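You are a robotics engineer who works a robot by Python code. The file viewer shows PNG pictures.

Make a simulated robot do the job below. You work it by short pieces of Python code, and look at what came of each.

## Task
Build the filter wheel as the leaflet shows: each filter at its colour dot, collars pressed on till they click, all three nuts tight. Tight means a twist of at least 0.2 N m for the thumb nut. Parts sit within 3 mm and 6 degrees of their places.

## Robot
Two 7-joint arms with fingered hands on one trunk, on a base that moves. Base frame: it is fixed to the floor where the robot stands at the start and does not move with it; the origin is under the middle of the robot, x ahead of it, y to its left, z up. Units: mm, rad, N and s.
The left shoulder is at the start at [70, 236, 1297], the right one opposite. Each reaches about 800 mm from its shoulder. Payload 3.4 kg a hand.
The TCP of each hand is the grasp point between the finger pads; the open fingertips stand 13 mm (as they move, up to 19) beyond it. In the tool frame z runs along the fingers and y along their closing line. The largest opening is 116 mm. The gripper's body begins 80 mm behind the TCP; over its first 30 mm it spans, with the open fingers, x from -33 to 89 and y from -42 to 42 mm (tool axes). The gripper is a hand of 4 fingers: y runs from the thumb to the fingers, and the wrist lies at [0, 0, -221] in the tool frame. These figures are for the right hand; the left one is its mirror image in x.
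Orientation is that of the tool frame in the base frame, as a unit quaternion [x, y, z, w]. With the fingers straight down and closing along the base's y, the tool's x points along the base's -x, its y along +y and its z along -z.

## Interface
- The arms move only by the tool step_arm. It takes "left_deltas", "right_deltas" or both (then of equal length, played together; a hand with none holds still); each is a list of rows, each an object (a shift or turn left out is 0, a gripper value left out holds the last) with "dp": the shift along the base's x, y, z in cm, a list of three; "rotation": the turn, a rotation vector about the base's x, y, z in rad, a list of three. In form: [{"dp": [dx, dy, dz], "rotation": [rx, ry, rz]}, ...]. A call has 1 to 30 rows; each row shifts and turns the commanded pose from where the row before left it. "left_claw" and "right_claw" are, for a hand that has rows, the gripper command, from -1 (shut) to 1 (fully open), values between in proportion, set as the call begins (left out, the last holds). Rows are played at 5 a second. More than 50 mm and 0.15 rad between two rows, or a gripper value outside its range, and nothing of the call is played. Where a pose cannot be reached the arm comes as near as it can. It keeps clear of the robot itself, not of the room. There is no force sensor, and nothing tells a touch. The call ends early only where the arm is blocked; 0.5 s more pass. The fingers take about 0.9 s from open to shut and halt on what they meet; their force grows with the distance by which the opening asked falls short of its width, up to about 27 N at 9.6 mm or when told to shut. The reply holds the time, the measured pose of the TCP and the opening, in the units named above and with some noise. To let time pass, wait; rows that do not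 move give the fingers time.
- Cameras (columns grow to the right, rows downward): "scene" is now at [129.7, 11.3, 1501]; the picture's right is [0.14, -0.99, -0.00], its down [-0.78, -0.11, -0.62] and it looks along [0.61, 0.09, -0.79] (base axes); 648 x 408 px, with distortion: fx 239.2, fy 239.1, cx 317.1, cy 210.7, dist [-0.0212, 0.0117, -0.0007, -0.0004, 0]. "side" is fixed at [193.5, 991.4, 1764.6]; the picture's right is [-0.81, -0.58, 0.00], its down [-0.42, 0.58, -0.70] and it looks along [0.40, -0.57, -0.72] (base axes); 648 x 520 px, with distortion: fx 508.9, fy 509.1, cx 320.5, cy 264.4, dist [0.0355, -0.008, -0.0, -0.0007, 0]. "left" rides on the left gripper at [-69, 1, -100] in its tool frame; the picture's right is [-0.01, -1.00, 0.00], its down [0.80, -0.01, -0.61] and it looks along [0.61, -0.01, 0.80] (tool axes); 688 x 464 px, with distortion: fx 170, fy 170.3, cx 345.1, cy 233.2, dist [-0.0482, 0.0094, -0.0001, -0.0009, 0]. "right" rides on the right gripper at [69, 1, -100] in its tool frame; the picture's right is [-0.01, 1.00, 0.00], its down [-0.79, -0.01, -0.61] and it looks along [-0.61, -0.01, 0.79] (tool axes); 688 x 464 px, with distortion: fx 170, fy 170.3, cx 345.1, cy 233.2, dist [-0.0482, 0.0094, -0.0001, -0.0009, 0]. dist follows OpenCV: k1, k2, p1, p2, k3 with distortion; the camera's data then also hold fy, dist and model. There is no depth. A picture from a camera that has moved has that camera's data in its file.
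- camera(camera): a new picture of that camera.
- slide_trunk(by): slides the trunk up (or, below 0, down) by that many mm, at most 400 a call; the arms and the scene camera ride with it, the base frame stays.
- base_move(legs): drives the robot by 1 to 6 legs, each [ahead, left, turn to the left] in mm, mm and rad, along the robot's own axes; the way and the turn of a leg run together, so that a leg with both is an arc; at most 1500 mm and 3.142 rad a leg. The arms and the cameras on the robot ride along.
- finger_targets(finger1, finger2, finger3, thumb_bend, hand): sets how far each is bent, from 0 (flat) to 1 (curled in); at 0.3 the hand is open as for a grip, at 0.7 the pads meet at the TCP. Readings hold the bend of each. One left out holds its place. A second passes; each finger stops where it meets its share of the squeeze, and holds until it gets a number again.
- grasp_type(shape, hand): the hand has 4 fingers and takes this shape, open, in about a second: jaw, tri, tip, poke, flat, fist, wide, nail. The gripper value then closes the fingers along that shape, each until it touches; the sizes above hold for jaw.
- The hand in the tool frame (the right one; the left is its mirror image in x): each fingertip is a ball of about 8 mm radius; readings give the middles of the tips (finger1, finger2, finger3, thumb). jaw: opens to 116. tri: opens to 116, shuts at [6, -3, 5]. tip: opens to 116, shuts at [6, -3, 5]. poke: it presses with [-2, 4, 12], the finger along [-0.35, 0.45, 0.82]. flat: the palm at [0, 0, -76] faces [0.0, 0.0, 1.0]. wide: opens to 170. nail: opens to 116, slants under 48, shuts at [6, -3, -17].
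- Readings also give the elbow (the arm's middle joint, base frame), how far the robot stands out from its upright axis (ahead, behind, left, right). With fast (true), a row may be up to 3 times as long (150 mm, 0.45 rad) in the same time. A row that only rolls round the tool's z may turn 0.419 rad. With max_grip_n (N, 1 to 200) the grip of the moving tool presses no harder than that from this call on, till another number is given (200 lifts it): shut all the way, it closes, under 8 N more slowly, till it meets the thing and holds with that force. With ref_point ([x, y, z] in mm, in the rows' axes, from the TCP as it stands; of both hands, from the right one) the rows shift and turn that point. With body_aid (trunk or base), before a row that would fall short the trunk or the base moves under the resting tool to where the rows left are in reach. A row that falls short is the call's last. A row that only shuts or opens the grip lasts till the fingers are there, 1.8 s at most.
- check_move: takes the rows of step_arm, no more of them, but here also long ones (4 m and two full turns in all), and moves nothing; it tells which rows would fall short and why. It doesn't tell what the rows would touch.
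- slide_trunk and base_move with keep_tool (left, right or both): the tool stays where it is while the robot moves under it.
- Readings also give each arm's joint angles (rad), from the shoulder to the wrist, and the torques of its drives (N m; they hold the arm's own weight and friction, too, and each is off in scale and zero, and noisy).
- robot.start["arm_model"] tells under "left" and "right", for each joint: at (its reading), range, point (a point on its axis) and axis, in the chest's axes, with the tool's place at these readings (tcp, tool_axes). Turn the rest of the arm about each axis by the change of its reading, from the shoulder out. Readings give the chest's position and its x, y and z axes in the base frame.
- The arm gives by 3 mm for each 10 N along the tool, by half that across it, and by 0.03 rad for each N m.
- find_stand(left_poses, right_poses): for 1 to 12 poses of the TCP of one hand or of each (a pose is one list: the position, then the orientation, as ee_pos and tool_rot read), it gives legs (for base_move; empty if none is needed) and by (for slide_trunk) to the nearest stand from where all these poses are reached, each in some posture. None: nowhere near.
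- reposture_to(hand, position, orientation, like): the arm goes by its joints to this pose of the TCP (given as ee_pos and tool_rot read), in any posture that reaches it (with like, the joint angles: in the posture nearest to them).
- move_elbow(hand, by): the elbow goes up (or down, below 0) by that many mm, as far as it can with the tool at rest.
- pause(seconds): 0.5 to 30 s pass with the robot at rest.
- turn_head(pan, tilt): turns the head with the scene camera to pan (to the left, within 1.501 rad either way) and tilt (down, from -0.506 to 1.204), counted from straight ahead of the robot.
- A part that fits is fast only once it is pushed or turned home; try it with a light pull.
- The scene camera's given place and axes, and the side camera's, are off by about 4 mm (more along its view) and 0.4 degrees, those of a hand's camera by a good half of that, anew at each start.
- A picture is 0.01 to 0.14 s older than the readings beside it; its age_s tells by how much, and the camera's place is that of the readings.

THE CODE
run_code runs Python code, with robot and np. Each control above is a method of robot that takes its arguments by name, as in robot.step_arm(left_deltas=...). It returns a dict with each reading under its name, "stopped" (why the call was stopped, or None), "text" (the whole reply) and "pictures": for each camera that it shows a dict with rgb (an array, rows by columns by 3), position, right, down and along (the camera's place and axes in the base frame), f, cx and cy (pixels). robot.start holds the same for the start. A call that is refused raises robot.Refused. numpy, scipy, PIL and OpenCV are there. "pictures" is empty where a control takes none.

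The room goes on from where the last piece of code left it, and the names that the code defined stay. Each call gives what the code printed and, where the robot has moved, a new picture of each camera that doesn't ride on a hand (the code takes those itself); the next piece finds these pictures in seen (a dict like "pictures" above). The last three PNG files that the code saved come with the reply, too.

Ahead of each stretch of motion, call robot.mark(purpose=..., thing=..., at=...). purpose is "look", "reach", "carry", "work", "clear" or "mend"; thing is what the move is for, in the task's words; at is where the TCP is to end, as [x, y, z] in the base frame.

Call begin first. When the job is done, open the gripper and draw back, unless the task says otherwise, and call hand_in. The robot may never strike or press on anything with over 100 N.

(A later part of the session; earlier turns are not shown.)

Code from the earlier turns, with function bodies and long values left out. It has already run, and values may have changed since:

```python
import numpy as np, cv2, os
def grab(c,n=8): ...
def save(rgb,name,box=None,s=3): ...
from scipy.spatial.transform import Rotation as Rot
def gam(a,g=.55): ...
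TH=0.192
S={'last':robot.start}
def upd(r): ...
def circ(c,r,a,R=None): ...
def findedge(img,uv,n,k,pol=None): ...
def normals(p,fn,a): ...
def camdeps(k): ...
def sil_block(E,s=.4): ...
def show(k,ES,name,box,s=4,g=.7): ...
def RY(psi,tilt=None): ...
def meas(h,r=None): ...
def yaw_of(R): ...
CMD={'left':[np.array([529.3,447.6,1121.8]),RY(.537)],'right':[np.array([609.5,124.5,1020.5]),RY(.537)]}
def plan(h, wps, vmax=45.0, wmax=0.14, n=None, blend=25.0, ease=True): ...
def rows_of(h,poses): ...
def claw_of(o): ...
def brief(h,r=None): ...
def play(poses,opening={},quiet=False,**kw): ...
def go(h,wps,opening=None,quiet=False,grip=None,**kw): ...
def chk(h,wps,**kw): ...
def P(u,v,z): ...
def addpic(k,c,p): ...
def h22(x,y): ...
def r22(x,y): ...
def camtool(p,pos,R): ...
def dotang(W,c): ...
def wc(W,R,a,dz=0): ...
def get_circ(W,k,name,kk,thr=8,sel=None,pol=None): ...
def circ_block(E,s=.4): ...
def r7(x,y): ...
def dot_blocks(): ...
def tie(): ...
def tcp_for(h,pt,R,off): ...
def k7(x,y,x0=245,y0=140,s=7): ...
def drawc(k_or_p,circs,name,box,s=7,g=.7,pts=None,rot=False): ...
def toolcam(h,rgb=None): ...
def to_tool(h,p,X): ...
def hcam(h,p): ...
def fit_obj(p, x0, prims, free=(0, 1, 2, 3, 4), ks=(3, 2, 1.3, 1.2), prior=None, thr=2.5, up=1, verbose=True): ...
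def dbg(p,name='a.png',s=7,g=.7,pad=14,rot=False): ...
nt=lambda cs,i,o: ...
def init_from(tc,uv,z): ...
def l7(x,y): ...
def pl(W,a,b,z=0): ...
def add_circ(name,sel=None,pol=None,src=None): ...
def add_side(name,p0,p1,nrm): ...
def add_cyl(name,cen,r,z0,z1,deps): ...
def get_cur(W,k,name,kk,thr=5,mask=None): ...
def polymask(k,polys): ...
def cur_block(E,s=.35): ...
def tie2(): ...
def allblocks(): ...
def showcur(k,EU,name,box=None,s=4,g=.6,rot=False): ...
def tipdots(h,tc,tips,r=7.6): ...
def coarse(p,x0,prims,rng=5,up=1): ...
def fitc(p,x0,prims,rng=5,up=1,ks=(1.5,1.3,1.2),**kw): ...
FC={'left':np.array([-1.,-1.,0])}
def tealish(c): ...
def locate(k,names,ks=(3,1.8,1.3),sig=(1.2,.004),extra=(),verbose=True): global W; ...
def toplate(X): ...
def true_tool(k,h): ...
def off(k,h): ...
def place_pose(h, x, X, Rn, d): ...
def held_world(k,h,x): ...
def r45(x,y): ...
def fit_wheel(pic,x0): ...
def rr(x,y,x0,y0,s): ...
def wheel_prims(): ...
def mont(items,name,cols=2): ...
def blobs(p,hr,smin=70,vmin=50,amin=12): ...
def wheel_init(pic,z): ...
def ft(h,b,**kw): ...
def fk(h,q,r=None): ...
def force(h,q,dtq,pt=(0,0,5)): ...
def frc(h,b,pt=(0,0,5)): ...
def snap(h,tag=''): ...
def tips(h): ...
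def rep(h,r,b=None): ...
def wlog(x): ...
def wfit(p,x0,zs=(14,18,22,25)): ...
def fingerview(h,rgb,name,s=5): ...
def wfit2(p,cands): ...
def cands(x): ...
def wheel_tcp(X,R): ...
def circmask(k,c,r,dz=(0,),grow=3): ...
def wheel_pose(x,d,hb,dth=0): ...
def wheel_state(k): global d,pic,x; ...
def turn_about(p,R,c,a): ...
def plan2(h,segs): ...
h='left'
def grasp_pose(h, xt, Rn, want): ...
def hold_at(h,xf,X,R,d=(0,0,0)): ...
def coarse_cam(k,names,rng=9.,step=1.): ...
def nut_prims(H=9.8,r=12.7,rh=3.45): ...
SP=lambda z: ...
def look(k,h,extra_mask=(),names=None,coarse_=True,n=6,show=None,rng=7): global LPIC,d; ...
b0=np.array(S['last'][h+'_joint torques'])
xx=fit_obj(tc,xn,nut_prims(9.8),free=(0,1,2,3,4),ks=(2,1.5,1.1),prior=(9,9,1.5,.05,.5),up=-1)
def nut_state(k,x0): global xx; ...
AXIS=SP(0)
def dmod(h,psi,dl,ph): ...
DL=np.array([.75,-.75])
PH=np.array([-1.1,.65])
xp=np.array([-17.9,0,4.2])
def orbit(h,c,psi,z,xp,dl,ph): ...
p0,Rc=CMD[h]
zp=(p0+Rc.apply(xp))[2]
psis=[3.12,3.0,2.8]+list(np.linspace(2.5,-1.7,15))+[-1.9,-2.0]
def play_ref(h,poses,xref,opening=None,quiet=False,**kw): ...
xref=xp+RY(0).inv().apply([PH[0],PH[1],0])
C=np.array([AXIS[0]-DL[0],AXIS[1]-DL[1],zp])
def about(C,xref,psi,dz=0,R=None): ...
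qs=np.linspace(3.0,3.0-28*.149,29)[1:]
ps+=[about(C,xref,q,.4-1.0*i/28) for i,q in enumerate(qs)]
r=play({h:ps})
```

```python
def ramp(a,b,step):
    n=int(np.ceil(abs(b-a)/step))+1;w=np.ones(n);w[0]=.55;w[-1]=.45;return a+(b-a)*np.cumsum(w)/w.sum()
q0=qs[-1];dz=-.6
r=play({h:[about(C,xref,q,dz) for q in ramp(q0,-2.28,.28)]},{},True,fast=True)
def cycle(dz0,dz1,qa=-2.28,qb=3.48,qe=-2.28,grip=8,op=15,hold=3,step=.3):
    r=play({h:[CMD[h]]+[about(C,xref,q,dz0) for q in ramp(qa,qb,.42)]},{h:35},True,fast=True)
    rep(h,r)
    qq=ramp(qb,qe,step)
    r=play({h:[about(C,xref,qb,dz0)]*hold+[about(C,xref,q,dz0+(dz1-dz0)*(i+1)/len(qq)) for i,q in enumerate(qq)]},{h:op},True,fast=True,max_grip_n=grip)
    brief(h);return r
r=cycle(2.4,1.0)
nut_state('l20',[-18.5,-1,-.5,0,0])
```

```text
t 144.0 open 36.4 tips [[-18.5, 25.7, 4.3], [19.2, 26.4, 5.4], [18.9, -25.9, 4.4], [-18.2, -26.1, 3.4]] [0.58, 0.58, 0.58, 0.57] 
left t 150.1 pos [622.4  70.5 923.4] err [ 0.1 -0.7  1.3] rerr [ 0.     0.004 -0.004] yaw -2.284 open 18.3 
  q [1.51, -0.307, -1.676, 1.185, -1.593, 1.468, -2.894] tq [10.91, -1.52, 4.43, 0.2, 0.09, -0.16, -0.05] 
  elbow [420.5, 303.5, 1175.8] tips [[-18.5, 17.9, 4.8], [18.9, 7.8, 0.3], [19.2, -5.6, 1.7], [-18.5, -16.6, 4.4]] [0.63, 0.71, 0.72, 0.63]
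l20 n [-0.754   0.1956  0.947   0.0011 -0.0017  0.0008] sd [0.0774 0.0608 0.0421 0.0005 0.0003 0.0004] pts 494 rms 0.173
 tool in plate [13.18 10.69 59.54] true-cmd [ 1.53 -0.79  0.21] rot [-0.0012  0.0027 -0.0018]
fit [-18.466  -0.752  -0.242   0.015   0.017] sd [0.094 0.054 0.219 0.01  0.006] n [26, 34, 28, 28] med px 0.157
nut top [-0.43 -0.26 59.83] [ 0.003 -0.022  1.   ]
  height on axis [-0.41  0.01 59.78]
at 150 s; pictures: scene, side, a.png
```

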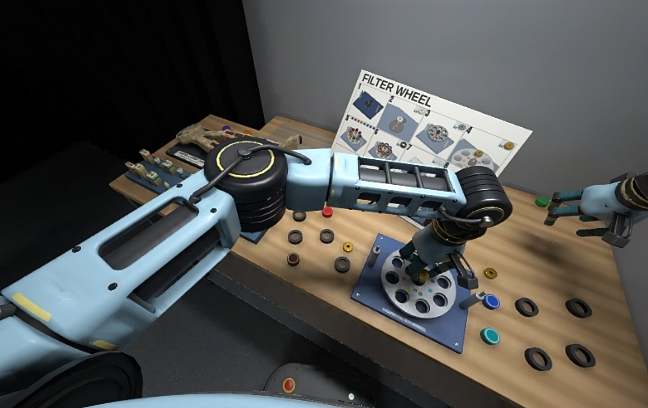

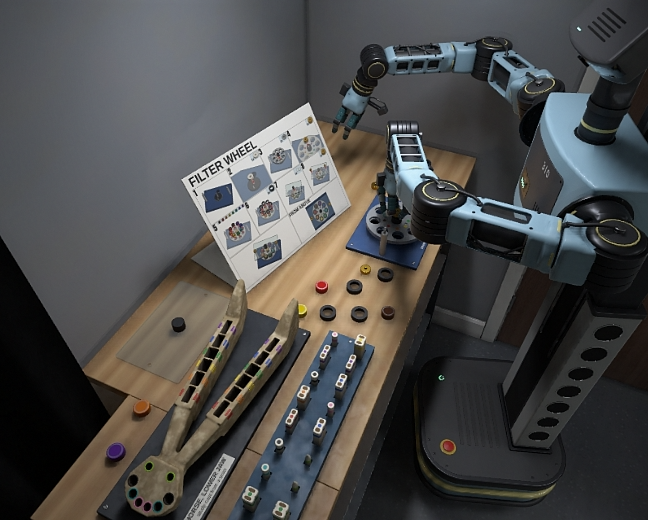

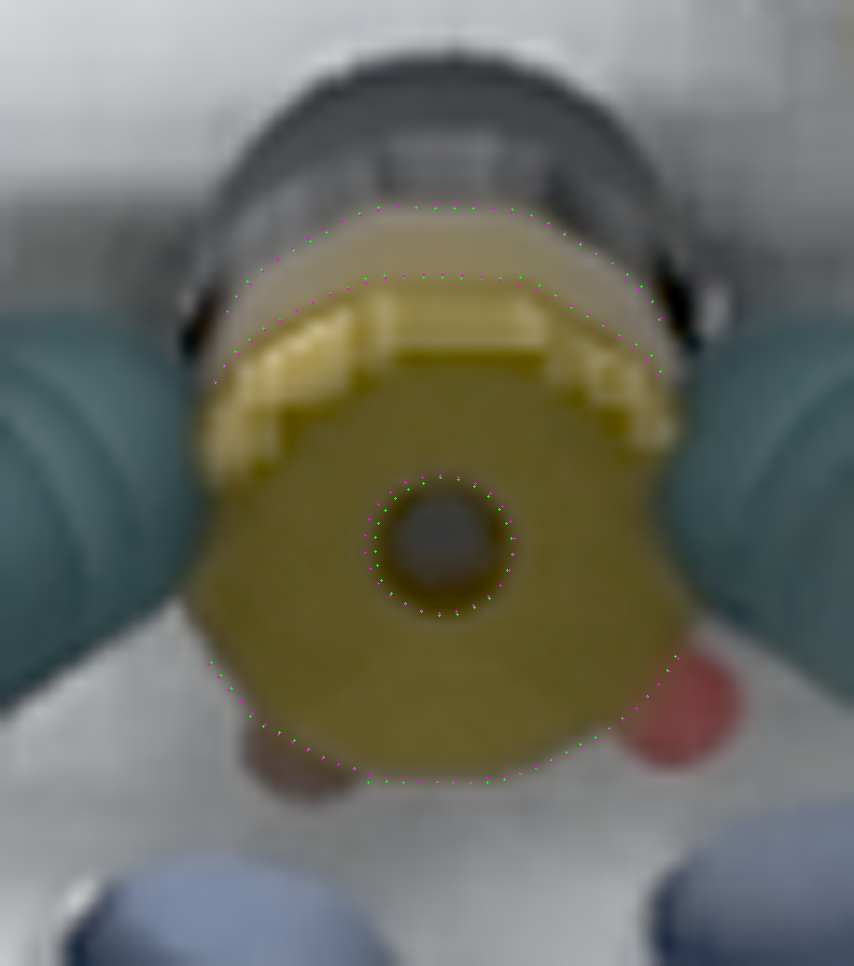

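```python
r=cycle(1.0,-.2)
nut_state('l21',[-18.5,-1,-.5,0,0])
```

```text
t 154.6 open 35.7 tips [[-18.4, 26.0, 5.5], [19.4, 23.9, 4.7], [19.1, -25.7, 5.1], [-19.2, -25.6, 5.1]] [0.58, 0.58, 0.58, 0.58] 
left t 160.7 pos [621.6  69.2 919.5] err [-0.7 -2.  -1.4] rerr [ 0.001  0.007 -0.008] yaw -2.288 open 18.6 
  q [1.506, -0.311, -1.682, 1.176, -1.59, 1.464, -2.901] tq [11.52, 0.08, 4.18, 0.15, -0.11, 0.16, -0.06] 
  elbow [422.6, 303.3, 1170.8] tips [[-19.2, 19.1, 4.7], [18.8, 6.0, 1.4], [18.5, -7.8, 0.6], [-18.5, -17.2, 4.0]] [0.63, 0.72, 0.71, 0.63]
l21 n [-0.4009  0.6451 -0.2603 -0.0015 -0.0022 -0.0009] sd [0.0745 0.0593 0.0407 0.0005 0.0003 0.0004] pts 494 rms 0.179
 tool in plate [13.51 10.66 56.95] true-cmd [ 1.86 -0.75 -1.18] rot [ 0.0011  0.0061 -0.0049]
fit [-18.841  -1.019  -1.982   0.001   0.035] sd [0.106 0.058 0.244 0.012 0.007] n [26, 34, 28, 28] med px 0.221
nut top [-0.58 -0.27 58.99] [-0.016 -0.029  0.999]
  height on axis [-0.34 -0.07 58.86]
at 161 s; pictures: scene, side, a.png
```

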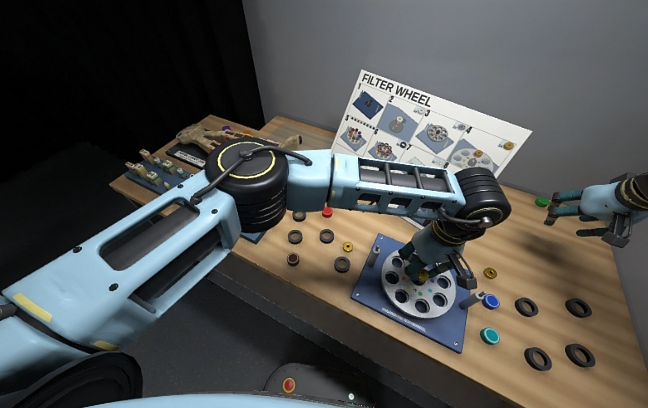

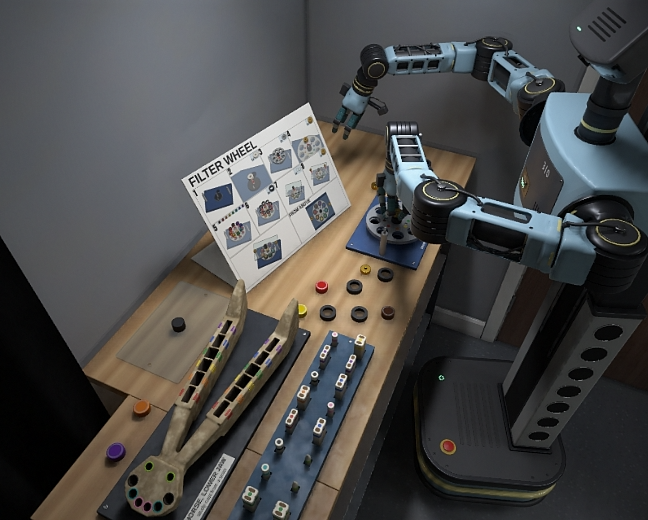

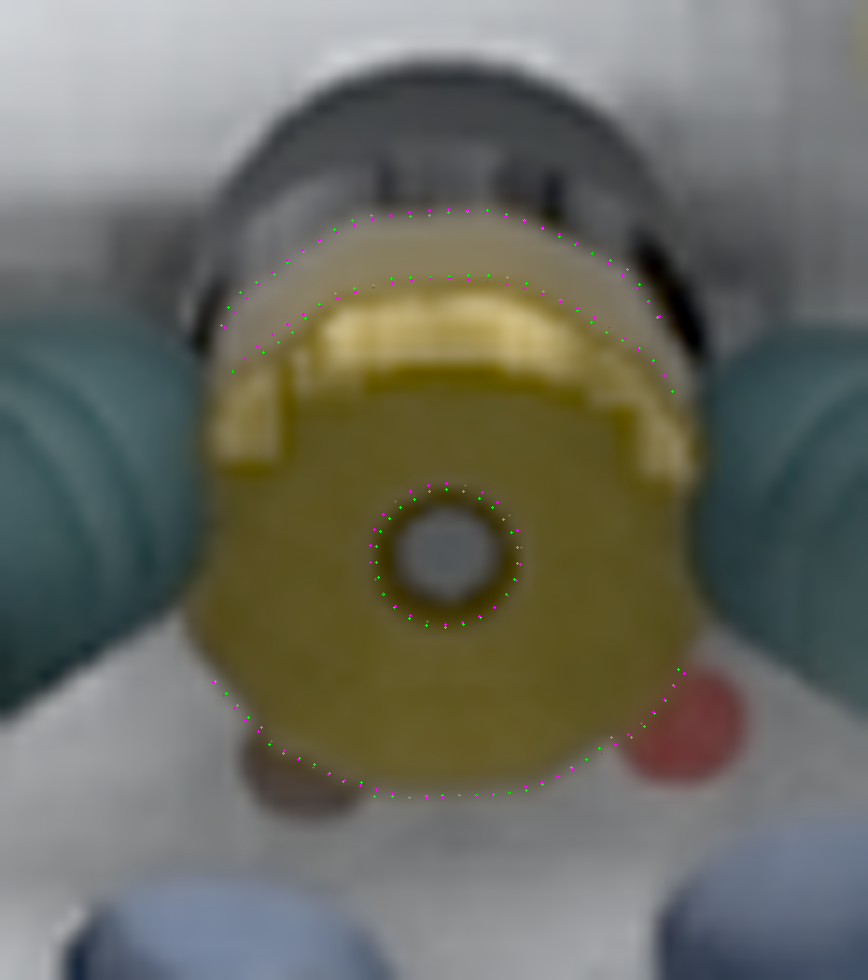

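```python
r=cycle(.4,-.4,grip=11)
nut_state('l22',[-18.5,-1,-.5,0,0])
```

```text
t 165.4 open 35.6 tips [[-19.5, 26.2, 3.9], [19.9, 25.3, 4.2], [18.5, -24.9, 3.8], [-17.6, -25.7, 4.0]] [0.58, 0.58, 0.58, 0.58] 
left t 171.5 pos [621.7  70.2 920. ] err [-0.6 -1.  -0.7] rerr [ 0.001  0.003 -0.003] yaw -2.283 open 17.8 
  q [1.504, -0.307, -1.677, 1.183, -1.599, 1.468, -2.894] tq [12.86, -1.47, 5.96, -0.01, 0.2, -0.04, -0.03] 
  elbow [419.0, 303.0, 1172.1] tips [[-19.6, 18.0, 4.0], [19.3, 8.0, 1.1], [19.3, -7.1, 1.2], [-19.0, -17.7, 3.3]] [0.63, 0.71, 0.71, 0.63]
l22 n [-1.0796  0.657   0.0488 -0.001   0.0006  0.0002] sd [0.0736 0.0583 0.0401 0.0005 0.0003 0.0004] pts 497 rms 0.177
 tool in plate [13.71 11.14 56.68] true-cmd [ 1.96 -0.24 -1.25] rot [ 0.0018  0.003  -0.002 ]
fit [-19.213  -0.809  -1.516  -0.003   0.017] sd [0.087 0.049 0.2   0.01  0.006] n [26, 34, 28, 29] med px 0.145
nut top [-0.53 -0.22 58.2 ] [-0.01  -0.013  1.   ]
  height on axis [-0.4  -0.   58.13]
at 171 s; pictures: scene, side, a.png
```

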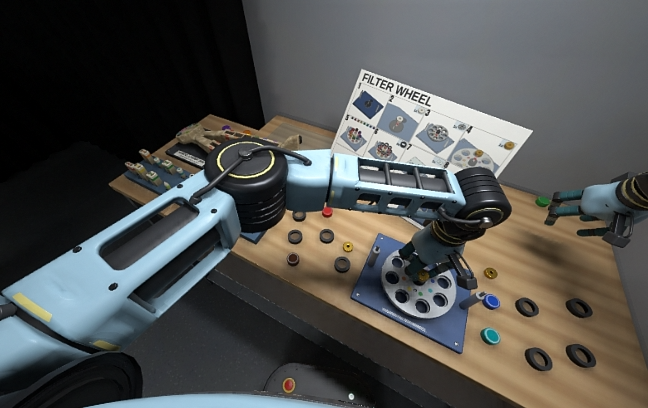

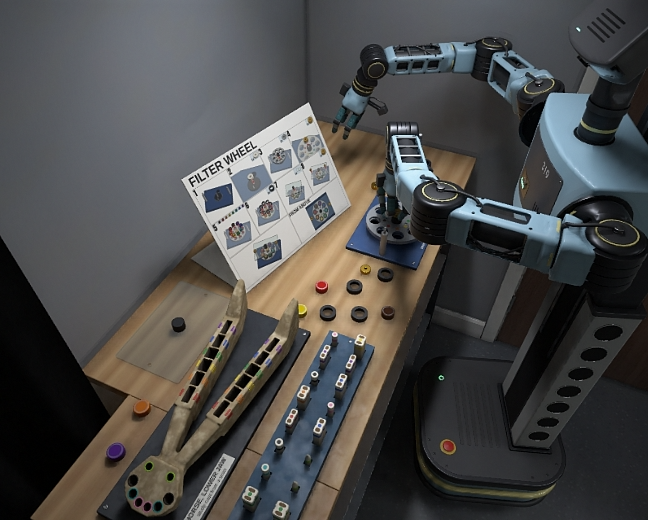

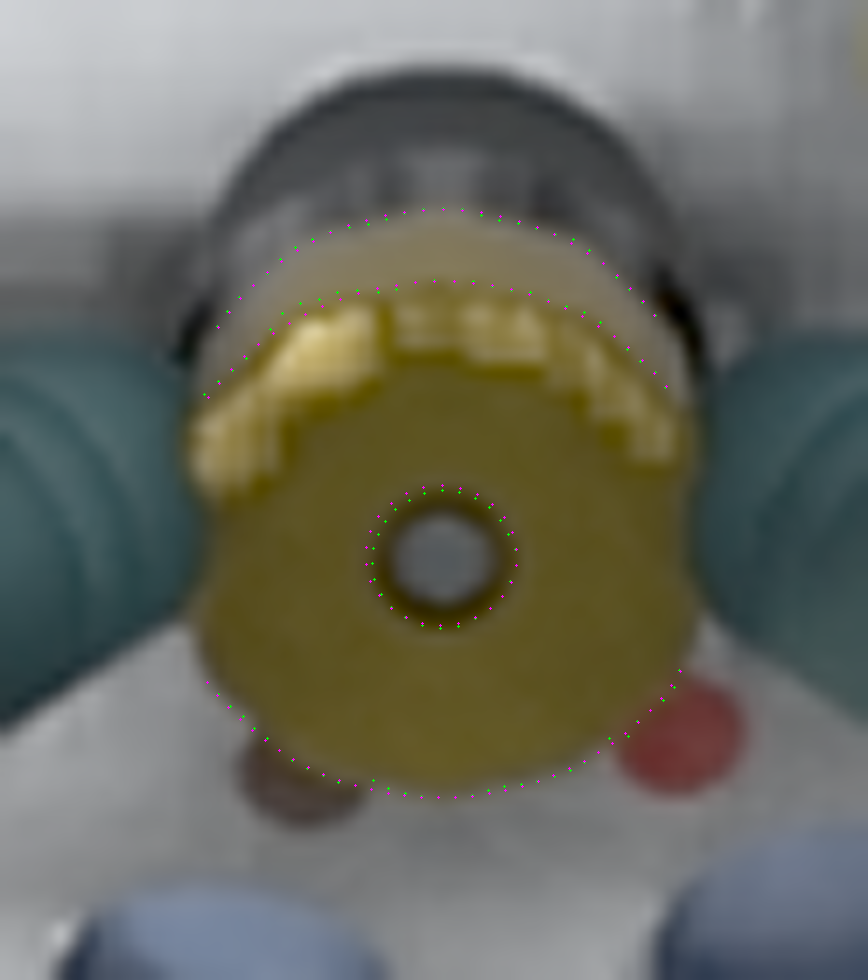

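```python
dz=.6;q1=-.45
r=play({h:[CMD[h]]+[about(C,xref,q,dz) for q in ramp(-2.28,q1,.42)]},{h:33},True,fast=True)
bq=np.array(r[h+'_joint torques']);print(bq)
r=play({h:[CMD[h]]},{h:0},True,max_grip_n=12);rep(h,r,bq)
r=upd(robot.pause(seconds=1.0));rep(h,r,bq);print(r[h+'_joint torques'])
def twist(h,b):
    r=S['last'];F=force(h,r[h+'_joint angles'],np.array(r[h+'_joint torques'])-b,xp);print('  wrench',[np.round(f,2) for f in F],'tq',r[h+'_joint torques'])
r=play({h:[about(C,xref,q,dz) for q in np.linspace(q1,q1-.5,6)[1:]]},{},True);rep(h,r,bq);twist(h,bq)
nut_state('l23',[-18.5,-1,-.5,0,0])
```

```text
[11.96 -1.41  5.45  0.11  0.06 -0.01  0.02]
t 175.6 open 14.4 tips [[-19.5, 20.1, 5.7], [20.0, 9.8, 5.3], [19.2, -7.9, 5.3], [-18.9, -18.9, 4.7]] [0.61, 0.69, 0.7, 0.63] [-0.1  0.3 -1.3]
t 176.6 open 13.3 tips [[-18.7, 18.9, 5.2], [18.5, 6.7, 4.3], [19.6, -5.5, 4.1], [-17.8, -16.7, 4.3]] [0.63, 0.71, 0.71, 0.63] [-1.   0.2 -0.6]
[11.42, -1.04, 5.3, 0.54, 0.22, 0.14, 0.02]
t 178.2 open 13.4 tips [[-19.3, 18.5, 3.1], [19.1, 6.7, 4.2], [19.1, -3.8, 4.4], [-17.8, -16.7, 4.3]] [0.63, 0.71, 0.72, 0.63] [-2.4 -0.5  1.3]
  wrench [array([ 1.1 , -2.36, -1.36]), array([-2.56, -0.48,  1.35])] tq [12.6, -0.74, 5.08, -0.1, -0.01, 0.55, -0.03]
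l23 n [ 0.9891  0.604  -0.4308  0.0005 -0.001  -0.005 ] sd [0.0954 0.107  0.0867 0.0009 0.0004 0.0006] pts 323 rms 0.219
 tool in plate [-7.42 14.59 58.2 ] true-cmd [ 1.31 -1.1  -0.73] rot [ 0.0018 -0.0016  0.0036]
fit [-17.799  -0.762  -0.348   0.001   0.039] sd [0.1   0.065 0.222 0.013 0.007] n [25, 34, 28, 28] med px 0.175
nut top [-0.24 -0.6  58.54] [ 0.022 -0.033  0.999]
  height on axis [-0.55 -0.07 57.9 ]
at 178 s; pictures: scene, side, a.png
```

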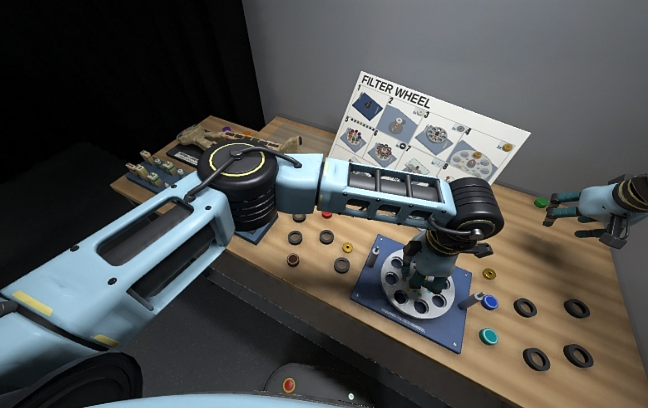

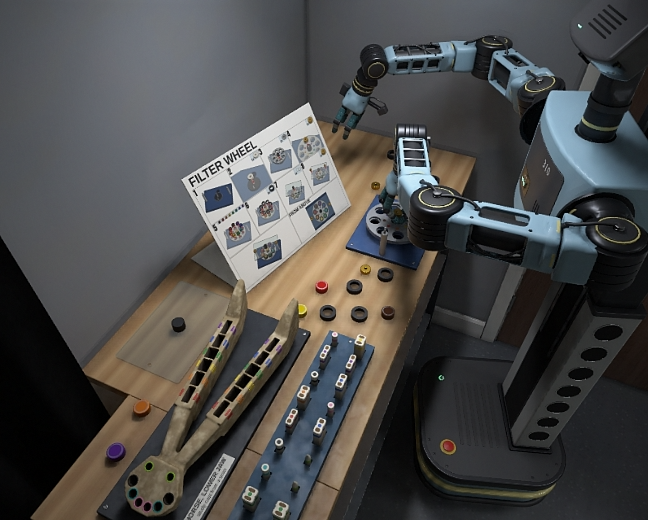

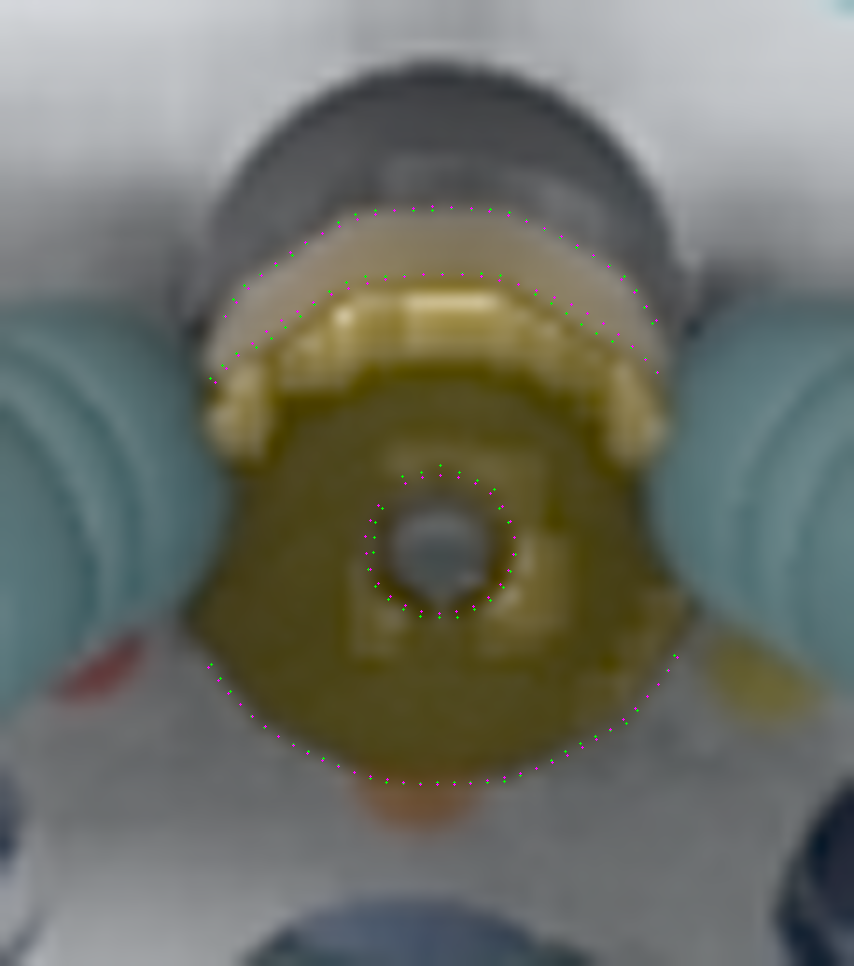

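```python
q1-=.5
r=play({h:[about(C,xref,q,dz) for q in ramp(q1,q1-1.31,.145)]},{},True);q1-=1.31;rep(h,r,bq);twist(h,bq);brief(h)
nut_state('l24',[-18.5,-1,-.5,0,0])
```

```text
t 181.1 open 13.4 tips [[-19.3, 18.5, 3.1], [19.1, 6.7, 4.2], [19.1, -3.8, 4.4], [-17.8, -16.7, 4.3]] [0.64, 0.71, 0.72, 0.63] [-4.5 -1.1  0.5]
  wrench [array([-3.73, -2.8 , -0.52]), array([-4.53, -1.09,  0.53])] tq [13.64, 0.74, 5.0, -1.33, -0.96, -0.01, -0.02]
left t 181.1 pos [620.6  70.  920.4] err [-1.4 -1.4 -1.3] rerr [ 0.002  0.005 -0.004] yaw -2.264 open 13.4 
  q [1.492, -0.309, -1.679, 1.178, -1.606, 1.466, -2.876] tq [13.64, 0.74, 5.0, -1.33, -0.96, -0.01, -0.02] 
  elbow [423.6, 301.8, 1175.4] tips [[-19.3, 18.5, 3.1], [19.1, 6.7, 4.2], [19.1, -3.8, 4.4], [-17.8, -16.7, 4.3]] [0.64, 0.71, 0.72, 0.63]
l24 n [-3.7352 -0.0861  0.6125 -0.0013  0.0055  0.0105] sd [0.1101 0.0771 0.0602 0.0006 0.0005 0.0006] pts 374 rms 0.253
 tool in plate [12.39 10.34 56.55] true-cmd [ 1.09 -1.49 -2.38] rot [ 0.0091  0.0127 -0.0039]
fit [-17.717  -0.657  -0.378   0.024   0.024] sd [0.111 0.065 0.24  0.013 0.009] n [26, 34, 28, 28] med px 0.212
nut top [-0.38 -0.45 56.94] [ 0.016 -0.043  0.999]
  height on axis [-0.3  -0.12 57.03]
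at 181 s; pictures: scene, side, a.png
```

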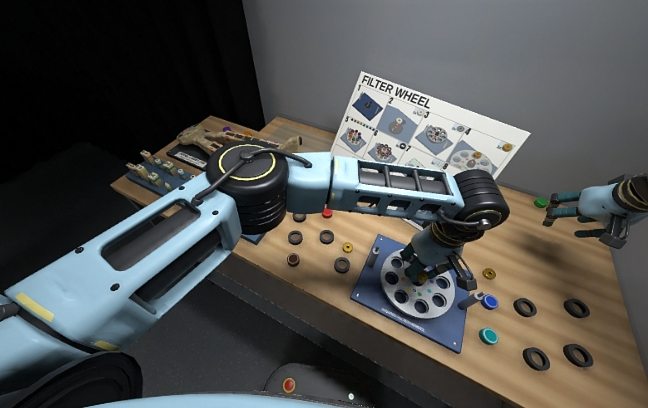

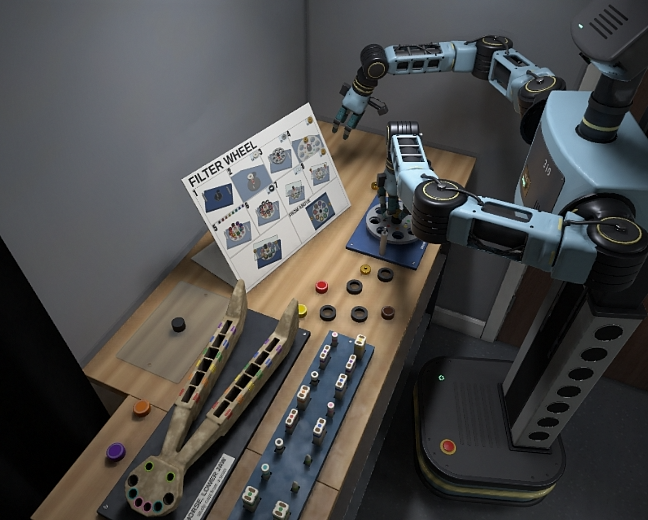

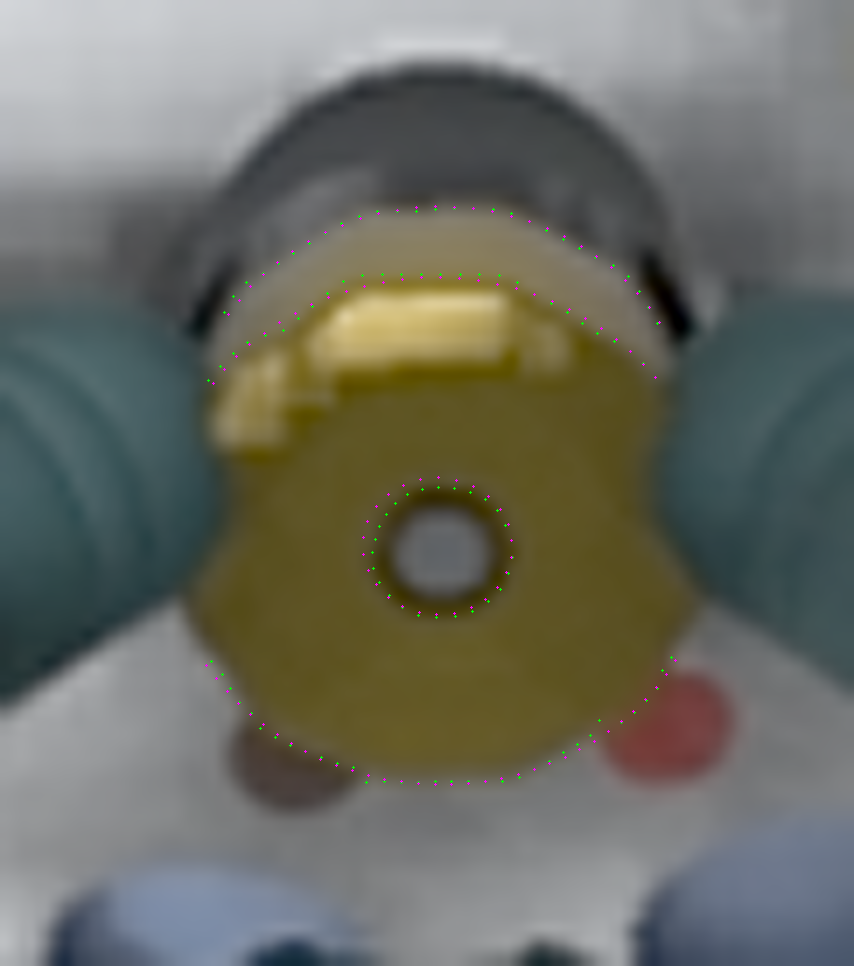

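```python
dz=.4;q1=q1+10*np.pi/6
r=play({h:[CMD[h]]+[about(C,xref,q,dz) for q in ramp(-2.26,q1,.42)]},{h:34},True,fast=True)
bq=np.array(r[h+'_joint torques']);print(q1,bq)
r=play({h:[CMD[h]]},{h:0},True,max_grip_n=12);rep(h,r,bq)
def nut_phase(pic,h,x=None):
    # turn of the 12-gon in the tool frame, in degrees off 'flat toward the camera' (-15..15)
    tc=toolcam(h,pic['rgb']);x=xx if x is None else x;sg=-1 if h=='left' else 1
    out=[]
    for dz_,a0 in((9.8,0),(0,np.pi)):
        a=np.linspace(-.85,.85,69)+a0+(np.pi if sg<0 else 0)
        fn=lambda b:circ([x[0],x[1],x[2]+dz_],12.7,b);uv,n=normals(tc,fn,a);e,st,i,o=findedge(np.asarray(pic['rgb'],np.float32),uv,n,1.5)
        res=((e-uv)*n).sum(1);ok=st>2.5;a=a[ok];res=res[ok]
        M=np.c_[np.cos(12*a),np.sin(12*a),np.ones(len(a)),np.cos(a),np.sin(a)];c=np.linalg.lstsq(M,res,rcond=None)[0];out.append(-(c[0]+1j*c[1]))
    return [(round(float(np.degrees(np.angle(z))/12),1),round(float(abs(z)),2)) for z in out]
print('before',nut_phase(LPIC,h))
for i in range(3):
    r=play({h:[about(C,xref,q,dz-.25*(i+1)) for q in ramp(q1,q1-1.72,.145)]},{},True);q1-=1.72;rep(h,r,bq);twist(h,bq)
    LPIC=grab(h,5);tc=toolcam(h,LPIC['rgb']);xx=fit_obj(tc,[-18,-1,-.5,0,0],nut_prims(9.8),free=(0,1,2),ks=(2.5,1.5,1.1),up=-1);ph=nut_phase(LPIC,h);print(ph)
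    if abs(r[h+'_joint torques'][6]+.03)>.07 or abs(ph[0][0])>5: break
dbg(tc,'a.png',s=14,g=.5)
```

```text
2.975987755982989 [11.32 -1.56  4.62  0.43  0.02 -0.04  0.04]
t 186.9 open 17.8 tips [[-19.2, 19.6, 3.4], [19.5, 12.5, 5.3], [20.1, -12.0, 5.0], [-17.8, -19.8, 4.6]] [0.62, 0.68, 0.67, 0.62] [0.1 0.2 0.7]
before [(-2.1, 0.24), (-3.3, 0.27)]
t 190.0 open 14.3 tips [[-19.3, 17.5, 4.6], [18.5, 4.9, 2.9], [19.0, -4.5, 2.8], [-19.7, -17.2, 4.1]] [0.63, 0.71, 0.71, 0.63] [0.9 1.5 2.2]
  wrench [array([-1.79, -0.28, -2.05]), array([0.81, 1.61, 2.06])] tq [12.28, -0.7, 5.39, 0.34, -0.37, -0.16, -0.11]
fit [-19.263  -0.372   0.25    0.      0.   ] sd [0.099 0.038 0.232] n [26, 24, 28, 29] med px 0.156
[(-10.6, 0.21), (-3.1, 0.07)]
at 190 s; pictures: scene, side, a.png
```

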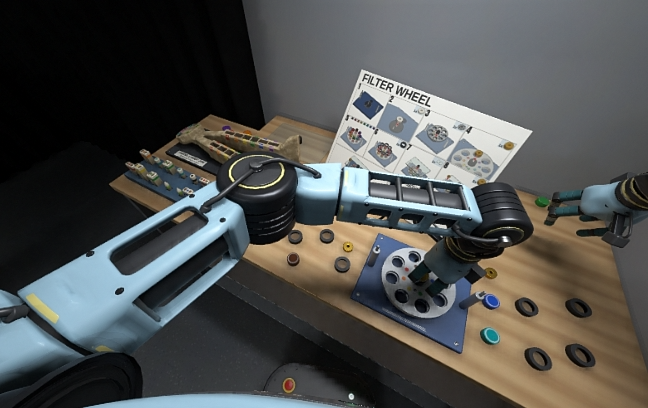

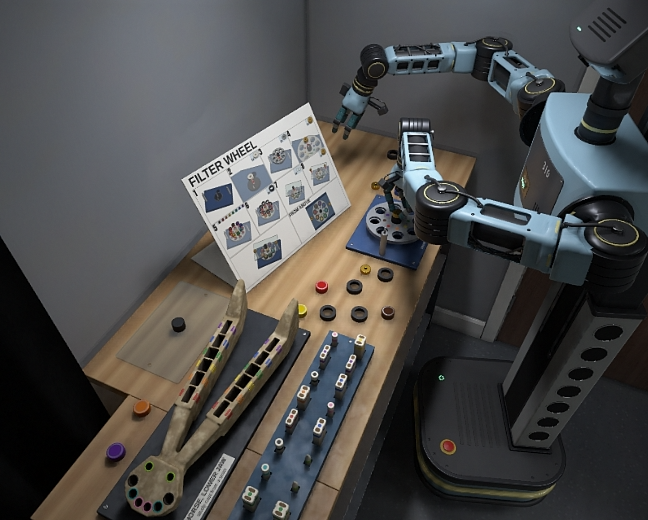

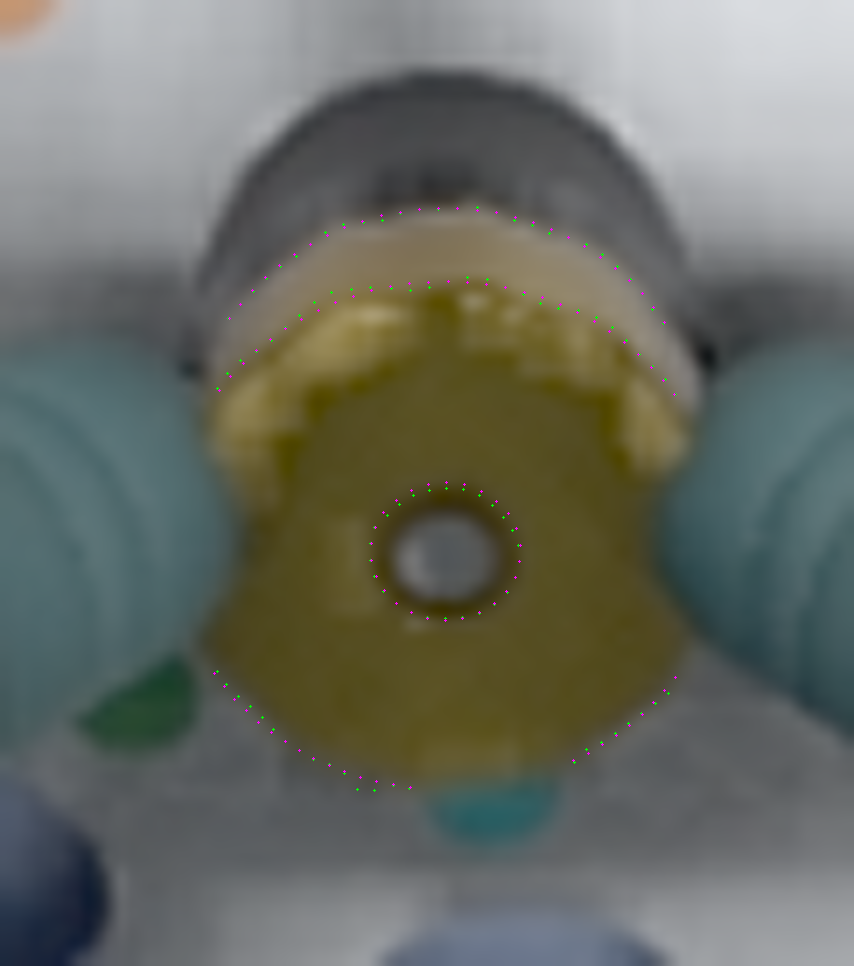

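```python
def world_phase(ph,psi): return round((np.degrees(psi)-ph[0][0]+15)%30-15,1)
print('world phase before',world_phase(ph,q1),' earlier',world_phase([(-2.1,)],-2.26))
dz=-.3
r=play({h:[about(C,xref,q1,dz)]*6},{h:0},True,max_grip_n=22);rep(h,r,bq)
def nut_look(name='a.png'):
    global xx,LPIC
    LPIC=grab(h,5);tc=toolcam(h,LPIC['rgb']);xx=fit_obj(tc,[-18 if h=='left' else 17,FC[h][1],-.5,0,0],nut_prims(9.8),free=(0,1,2),ks=(2.5,1.5,1.1),up=-1);ph=nut_phase(LPIC,h);dbg(tc,name,s=12,g=.5);return ph
ph=nut_look('b.png');print(ph,world_phase(ph,q1))
r=play({h:[about(C,xref,q,dz) for q in np.linspace(q1,q1-.4,6)[1:]]},{},True);q1-=.4;rep(h,r,bq);twist(h,bq);brief(h)
ph=nut_look();print(ph,world_phase(ph,q1))
```

```text
world phase before -7.4  earlier -7.4
t 191.3 open 14.2 tips [[-19.3, 17.5, 4.6], [18.5, 4.9, 2.9], [19.0, -4.5, 2.8], [-18.5, -16.0, 4.1]] [0.64, 0.72, 0.72, 0.63] [1.6 1.8 2.2]
fit [-19.169  -0.498   0.497   0.      0.   ] sd [0.1   0.042 0.232] n [26, 25, 28, 29] med px 0.19
[(-10.3, 0.24), (-9.8, 0.18)] -7.7
t 193.0 open 14.2 tips [[-18.2, 16.9, 3.8], [18.5, 4.9, 2.9], [19.0, -4.5, 2.8], [-18.5, -16.0, 4.1]] [0.64, 0.72, 0.72, 0.63] [0.8 1.2 0.2]
  wrench [array([-1.57,  0.24, -0.14]), array([0.85, 1.34, 0.14])] tq [11.74, -1.58, 4.79, 0.0, -0.25, -0.22, -0.15]
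left t 193.0 pos [600.3  45.  918.7] err [-1.   0.1 -2.1] rerr [ 0.001  0.003 -0.   ] yaw 0.856 open 14.2 
  q [1.461, -0.335, -1.644, 1.243, -1.658, 1.503, 0.333] tq [11.74, -1.58, 4.79, 0.0, -0.25, -0.22, -0.15] 
  elbow [422.1, 292.6, 1166.6] tips [[-18.2, 16.9, 3.8], [18.5, 4.9, 2.9], [19.0, -4.5, 2.8], [-18.5, -16.0, 4.1]] [0.64, 0.72, 0.72, 0.63]
fit [-19.659  -0.539  -0.913   0.      0.   ] sd [0.125 0.049 0.306] n [26, 24, 29, 27] med px 0.251
[(-11.5, 0.27), (-11.7, 0.19)] 0.5
at 193 s; pictures: scene, side, b.png, a.png
```

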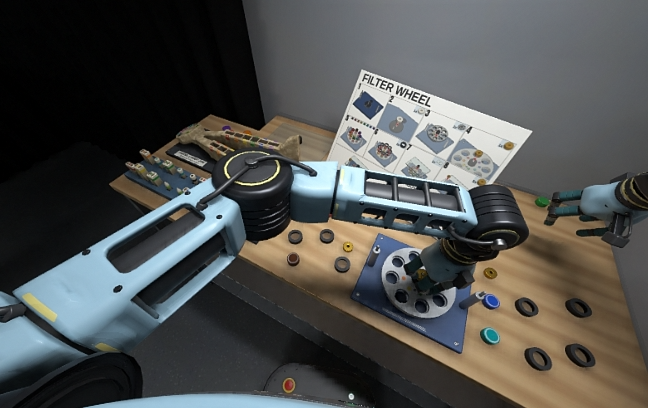

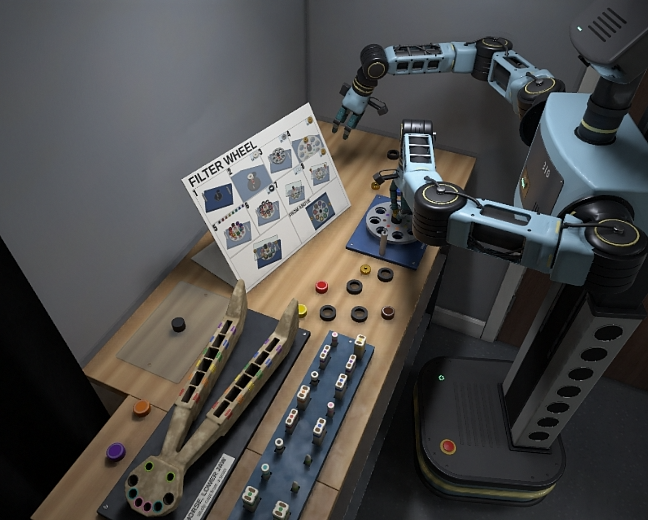

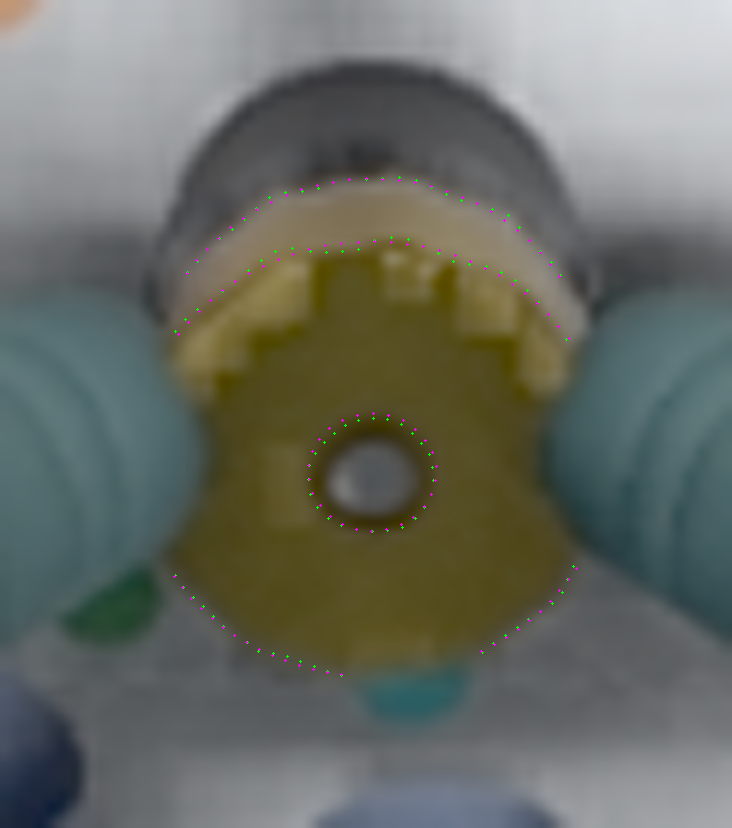

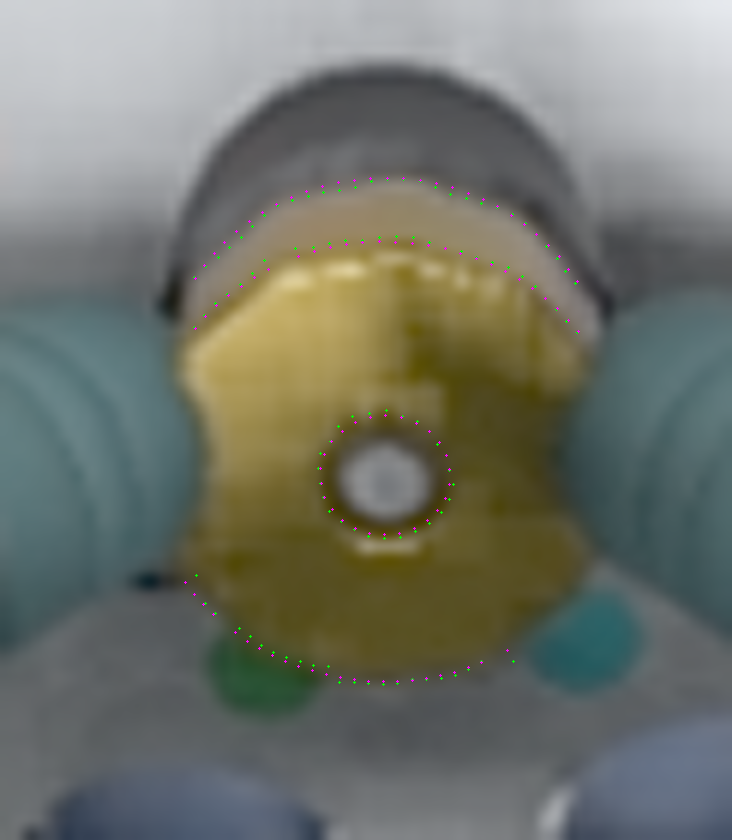

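```python
for i in range(3):
    ph0=ph
    r=play({h:[about(C,xref,q,dz+.5) for q in np.linspace(q1,q1-.4,5)[1:]]},{},True);q1-=.4;rep(h,r,bq);twist(h,bq)
    ph=nut_look();print(ph,world_phase(ph,q1))
    if abs((ph[0][0]-ph0[0][0]+15)%30-15)>4 or r[h+'_joint torques'][6]<-.4: break
```

```text
t 194.5 open 14.2 tips [[-18.3, 18.8, 4.3], [18.5, 4.9, 2.9], [19.0, -4.5, 2.8], [-18.5, -16.0, 4.1]] [0.64, 0.72, 0.72, 0.63] [0.6 2.6 1.8]
  wrench [array([-1.76,  2.29, -1.63]), array([0.55, 2.83, 1.63])] tq [11.55, -2.36, 6.1, 0.33, -0.12, -0.61, -0.26]
fit [-15.575  -0.791   6.428   0.      0.   ] sd [0.181 0.071 0.407] n [17, 26, 22, 27] med px 0.391
[(-0.2, 0.36), (-12.2, 0.22)] -3.7
at 194 s; pictures: scene, side, a.png
```

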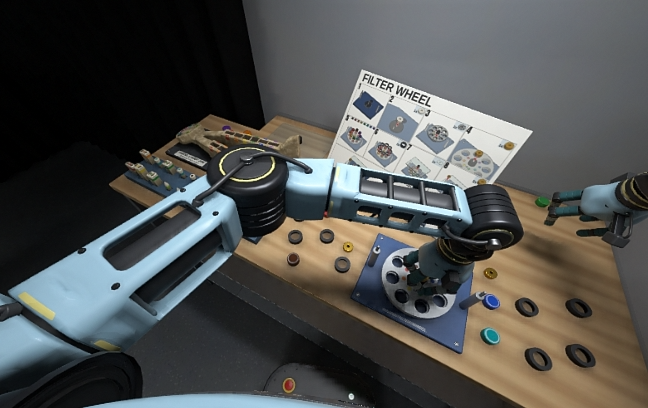

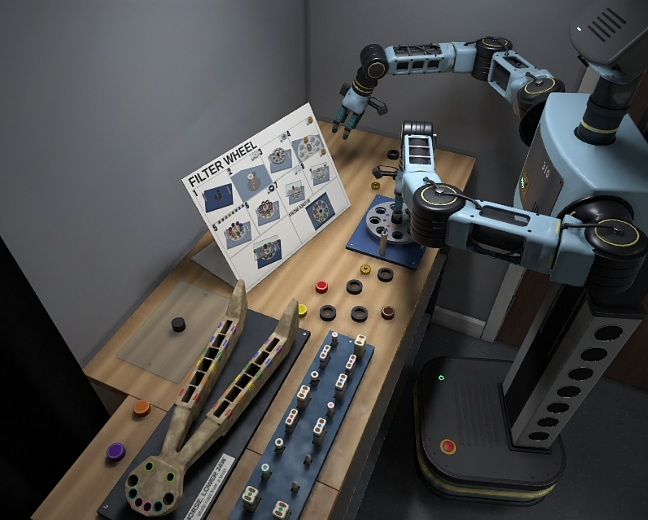

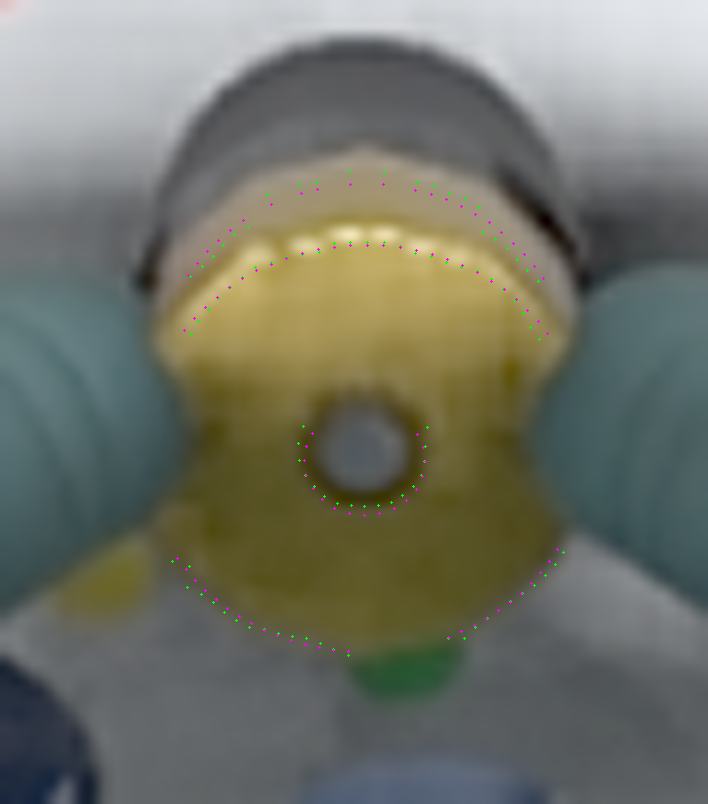

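```python
def nut_look(name='a.png',z=-.3):
    global xx,LPIC
    LPIC=grab(h,5);tc=toolcam(h,LPIC['rgb']);x0=[-19.3 if h=='left' else 17.3,FC[h][1],z,0,0]
    xx=fit_obj(tc,coarse(tc,x0,nut_prims(9.8)[:3],4,-1),nut_prims(9.8)[:3],free=(0,1),ks=(1.5,1.1),up=-1,verbose=False);ph=nut_phase(LPIC,h);dbg(tc,name,s=12,g=.5);print(xx[:3].round(2),ph);return ph
def wrench(h,b,pt):
    r=S['last'];pts,ax,t,T=fk(h,r[h+'_joint angles']);x=t+T@np.array(pt,float)
    J=np.array([np.r_[np.cross(a,x-p)/1000,a@T[:,2]] for a,p in zip(ax,pts)]);w=1/np.array([.5,.5,.5,.4,.08,.08,.02])
    F=np.linalg.lstsq(J*w[:,None],-(np.array(r[h+'_joint torques'])-b)*w,rcond=None)[0]
    print('  force on hand (tool)',(T.T@F[:3]).round(1),'twist on nut',round(-F[3],3),'tq7',r[h+'_joint torques'][6]);return -F[3]
bq2=bq.copy();bq2[6]=-.03
ph=nut_look();wrench(h,bq2,xp)
for i in range(2):
    r=play({h:[about(C,xref,q,dz+.5) for q in np.linspace(q1,q1-.4,5)[1:]]},{},True);q1-=.4;rep(h,r);T_=wrench(h,bq2,xp)
    ph=nut_look('ab'[i]+'.png');print(world_phase(ph,q1))
    if T_>.33: break
```

```text
[-19.56  -0.65  -0.3 ] [(-13.6, 0.2), (-13.5, 0.25)]
  force on hand (tool) [0.6 2.5 1.7] twist on nut 0.184 tq7 -0.26
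t 196.0 open 14.3 tips [[-18.3, 18.8, 4.3], [18.5, 4.9, 2.9], [19.0, -4.5, 2.8], [-18.5, -16.0, 4.1]] [0.64, 0.72, 0.72, 0.63] 
  force on hand (tool) [3.  3.1 2.9] twist on nut 0.313 tq7 -0.4
[-19.51  -0.77  -0.3 ] [(11.8, 0.24), (11.9, 0.24)]
-8.6
t 197.5 open 13.4 tips [[-19.3, 16.2, 3.2], [18.5, 4.9, 2.9], [19.0, -4.5, 2.8], [-18.9, -15.3, 4.0]] [0.65, 0.72, 0.72, 0.64] 
  force on hand (tool) [-9.9  2.8  3.6] twist on nut 0.168 tq7 -0.25
[-21.93  -2.29  -0.3 ] [(14.0, 0.13), (4.5, 0.53)]
-3.7
at 197 s; pictures: scene, side, a.png, b.png
```

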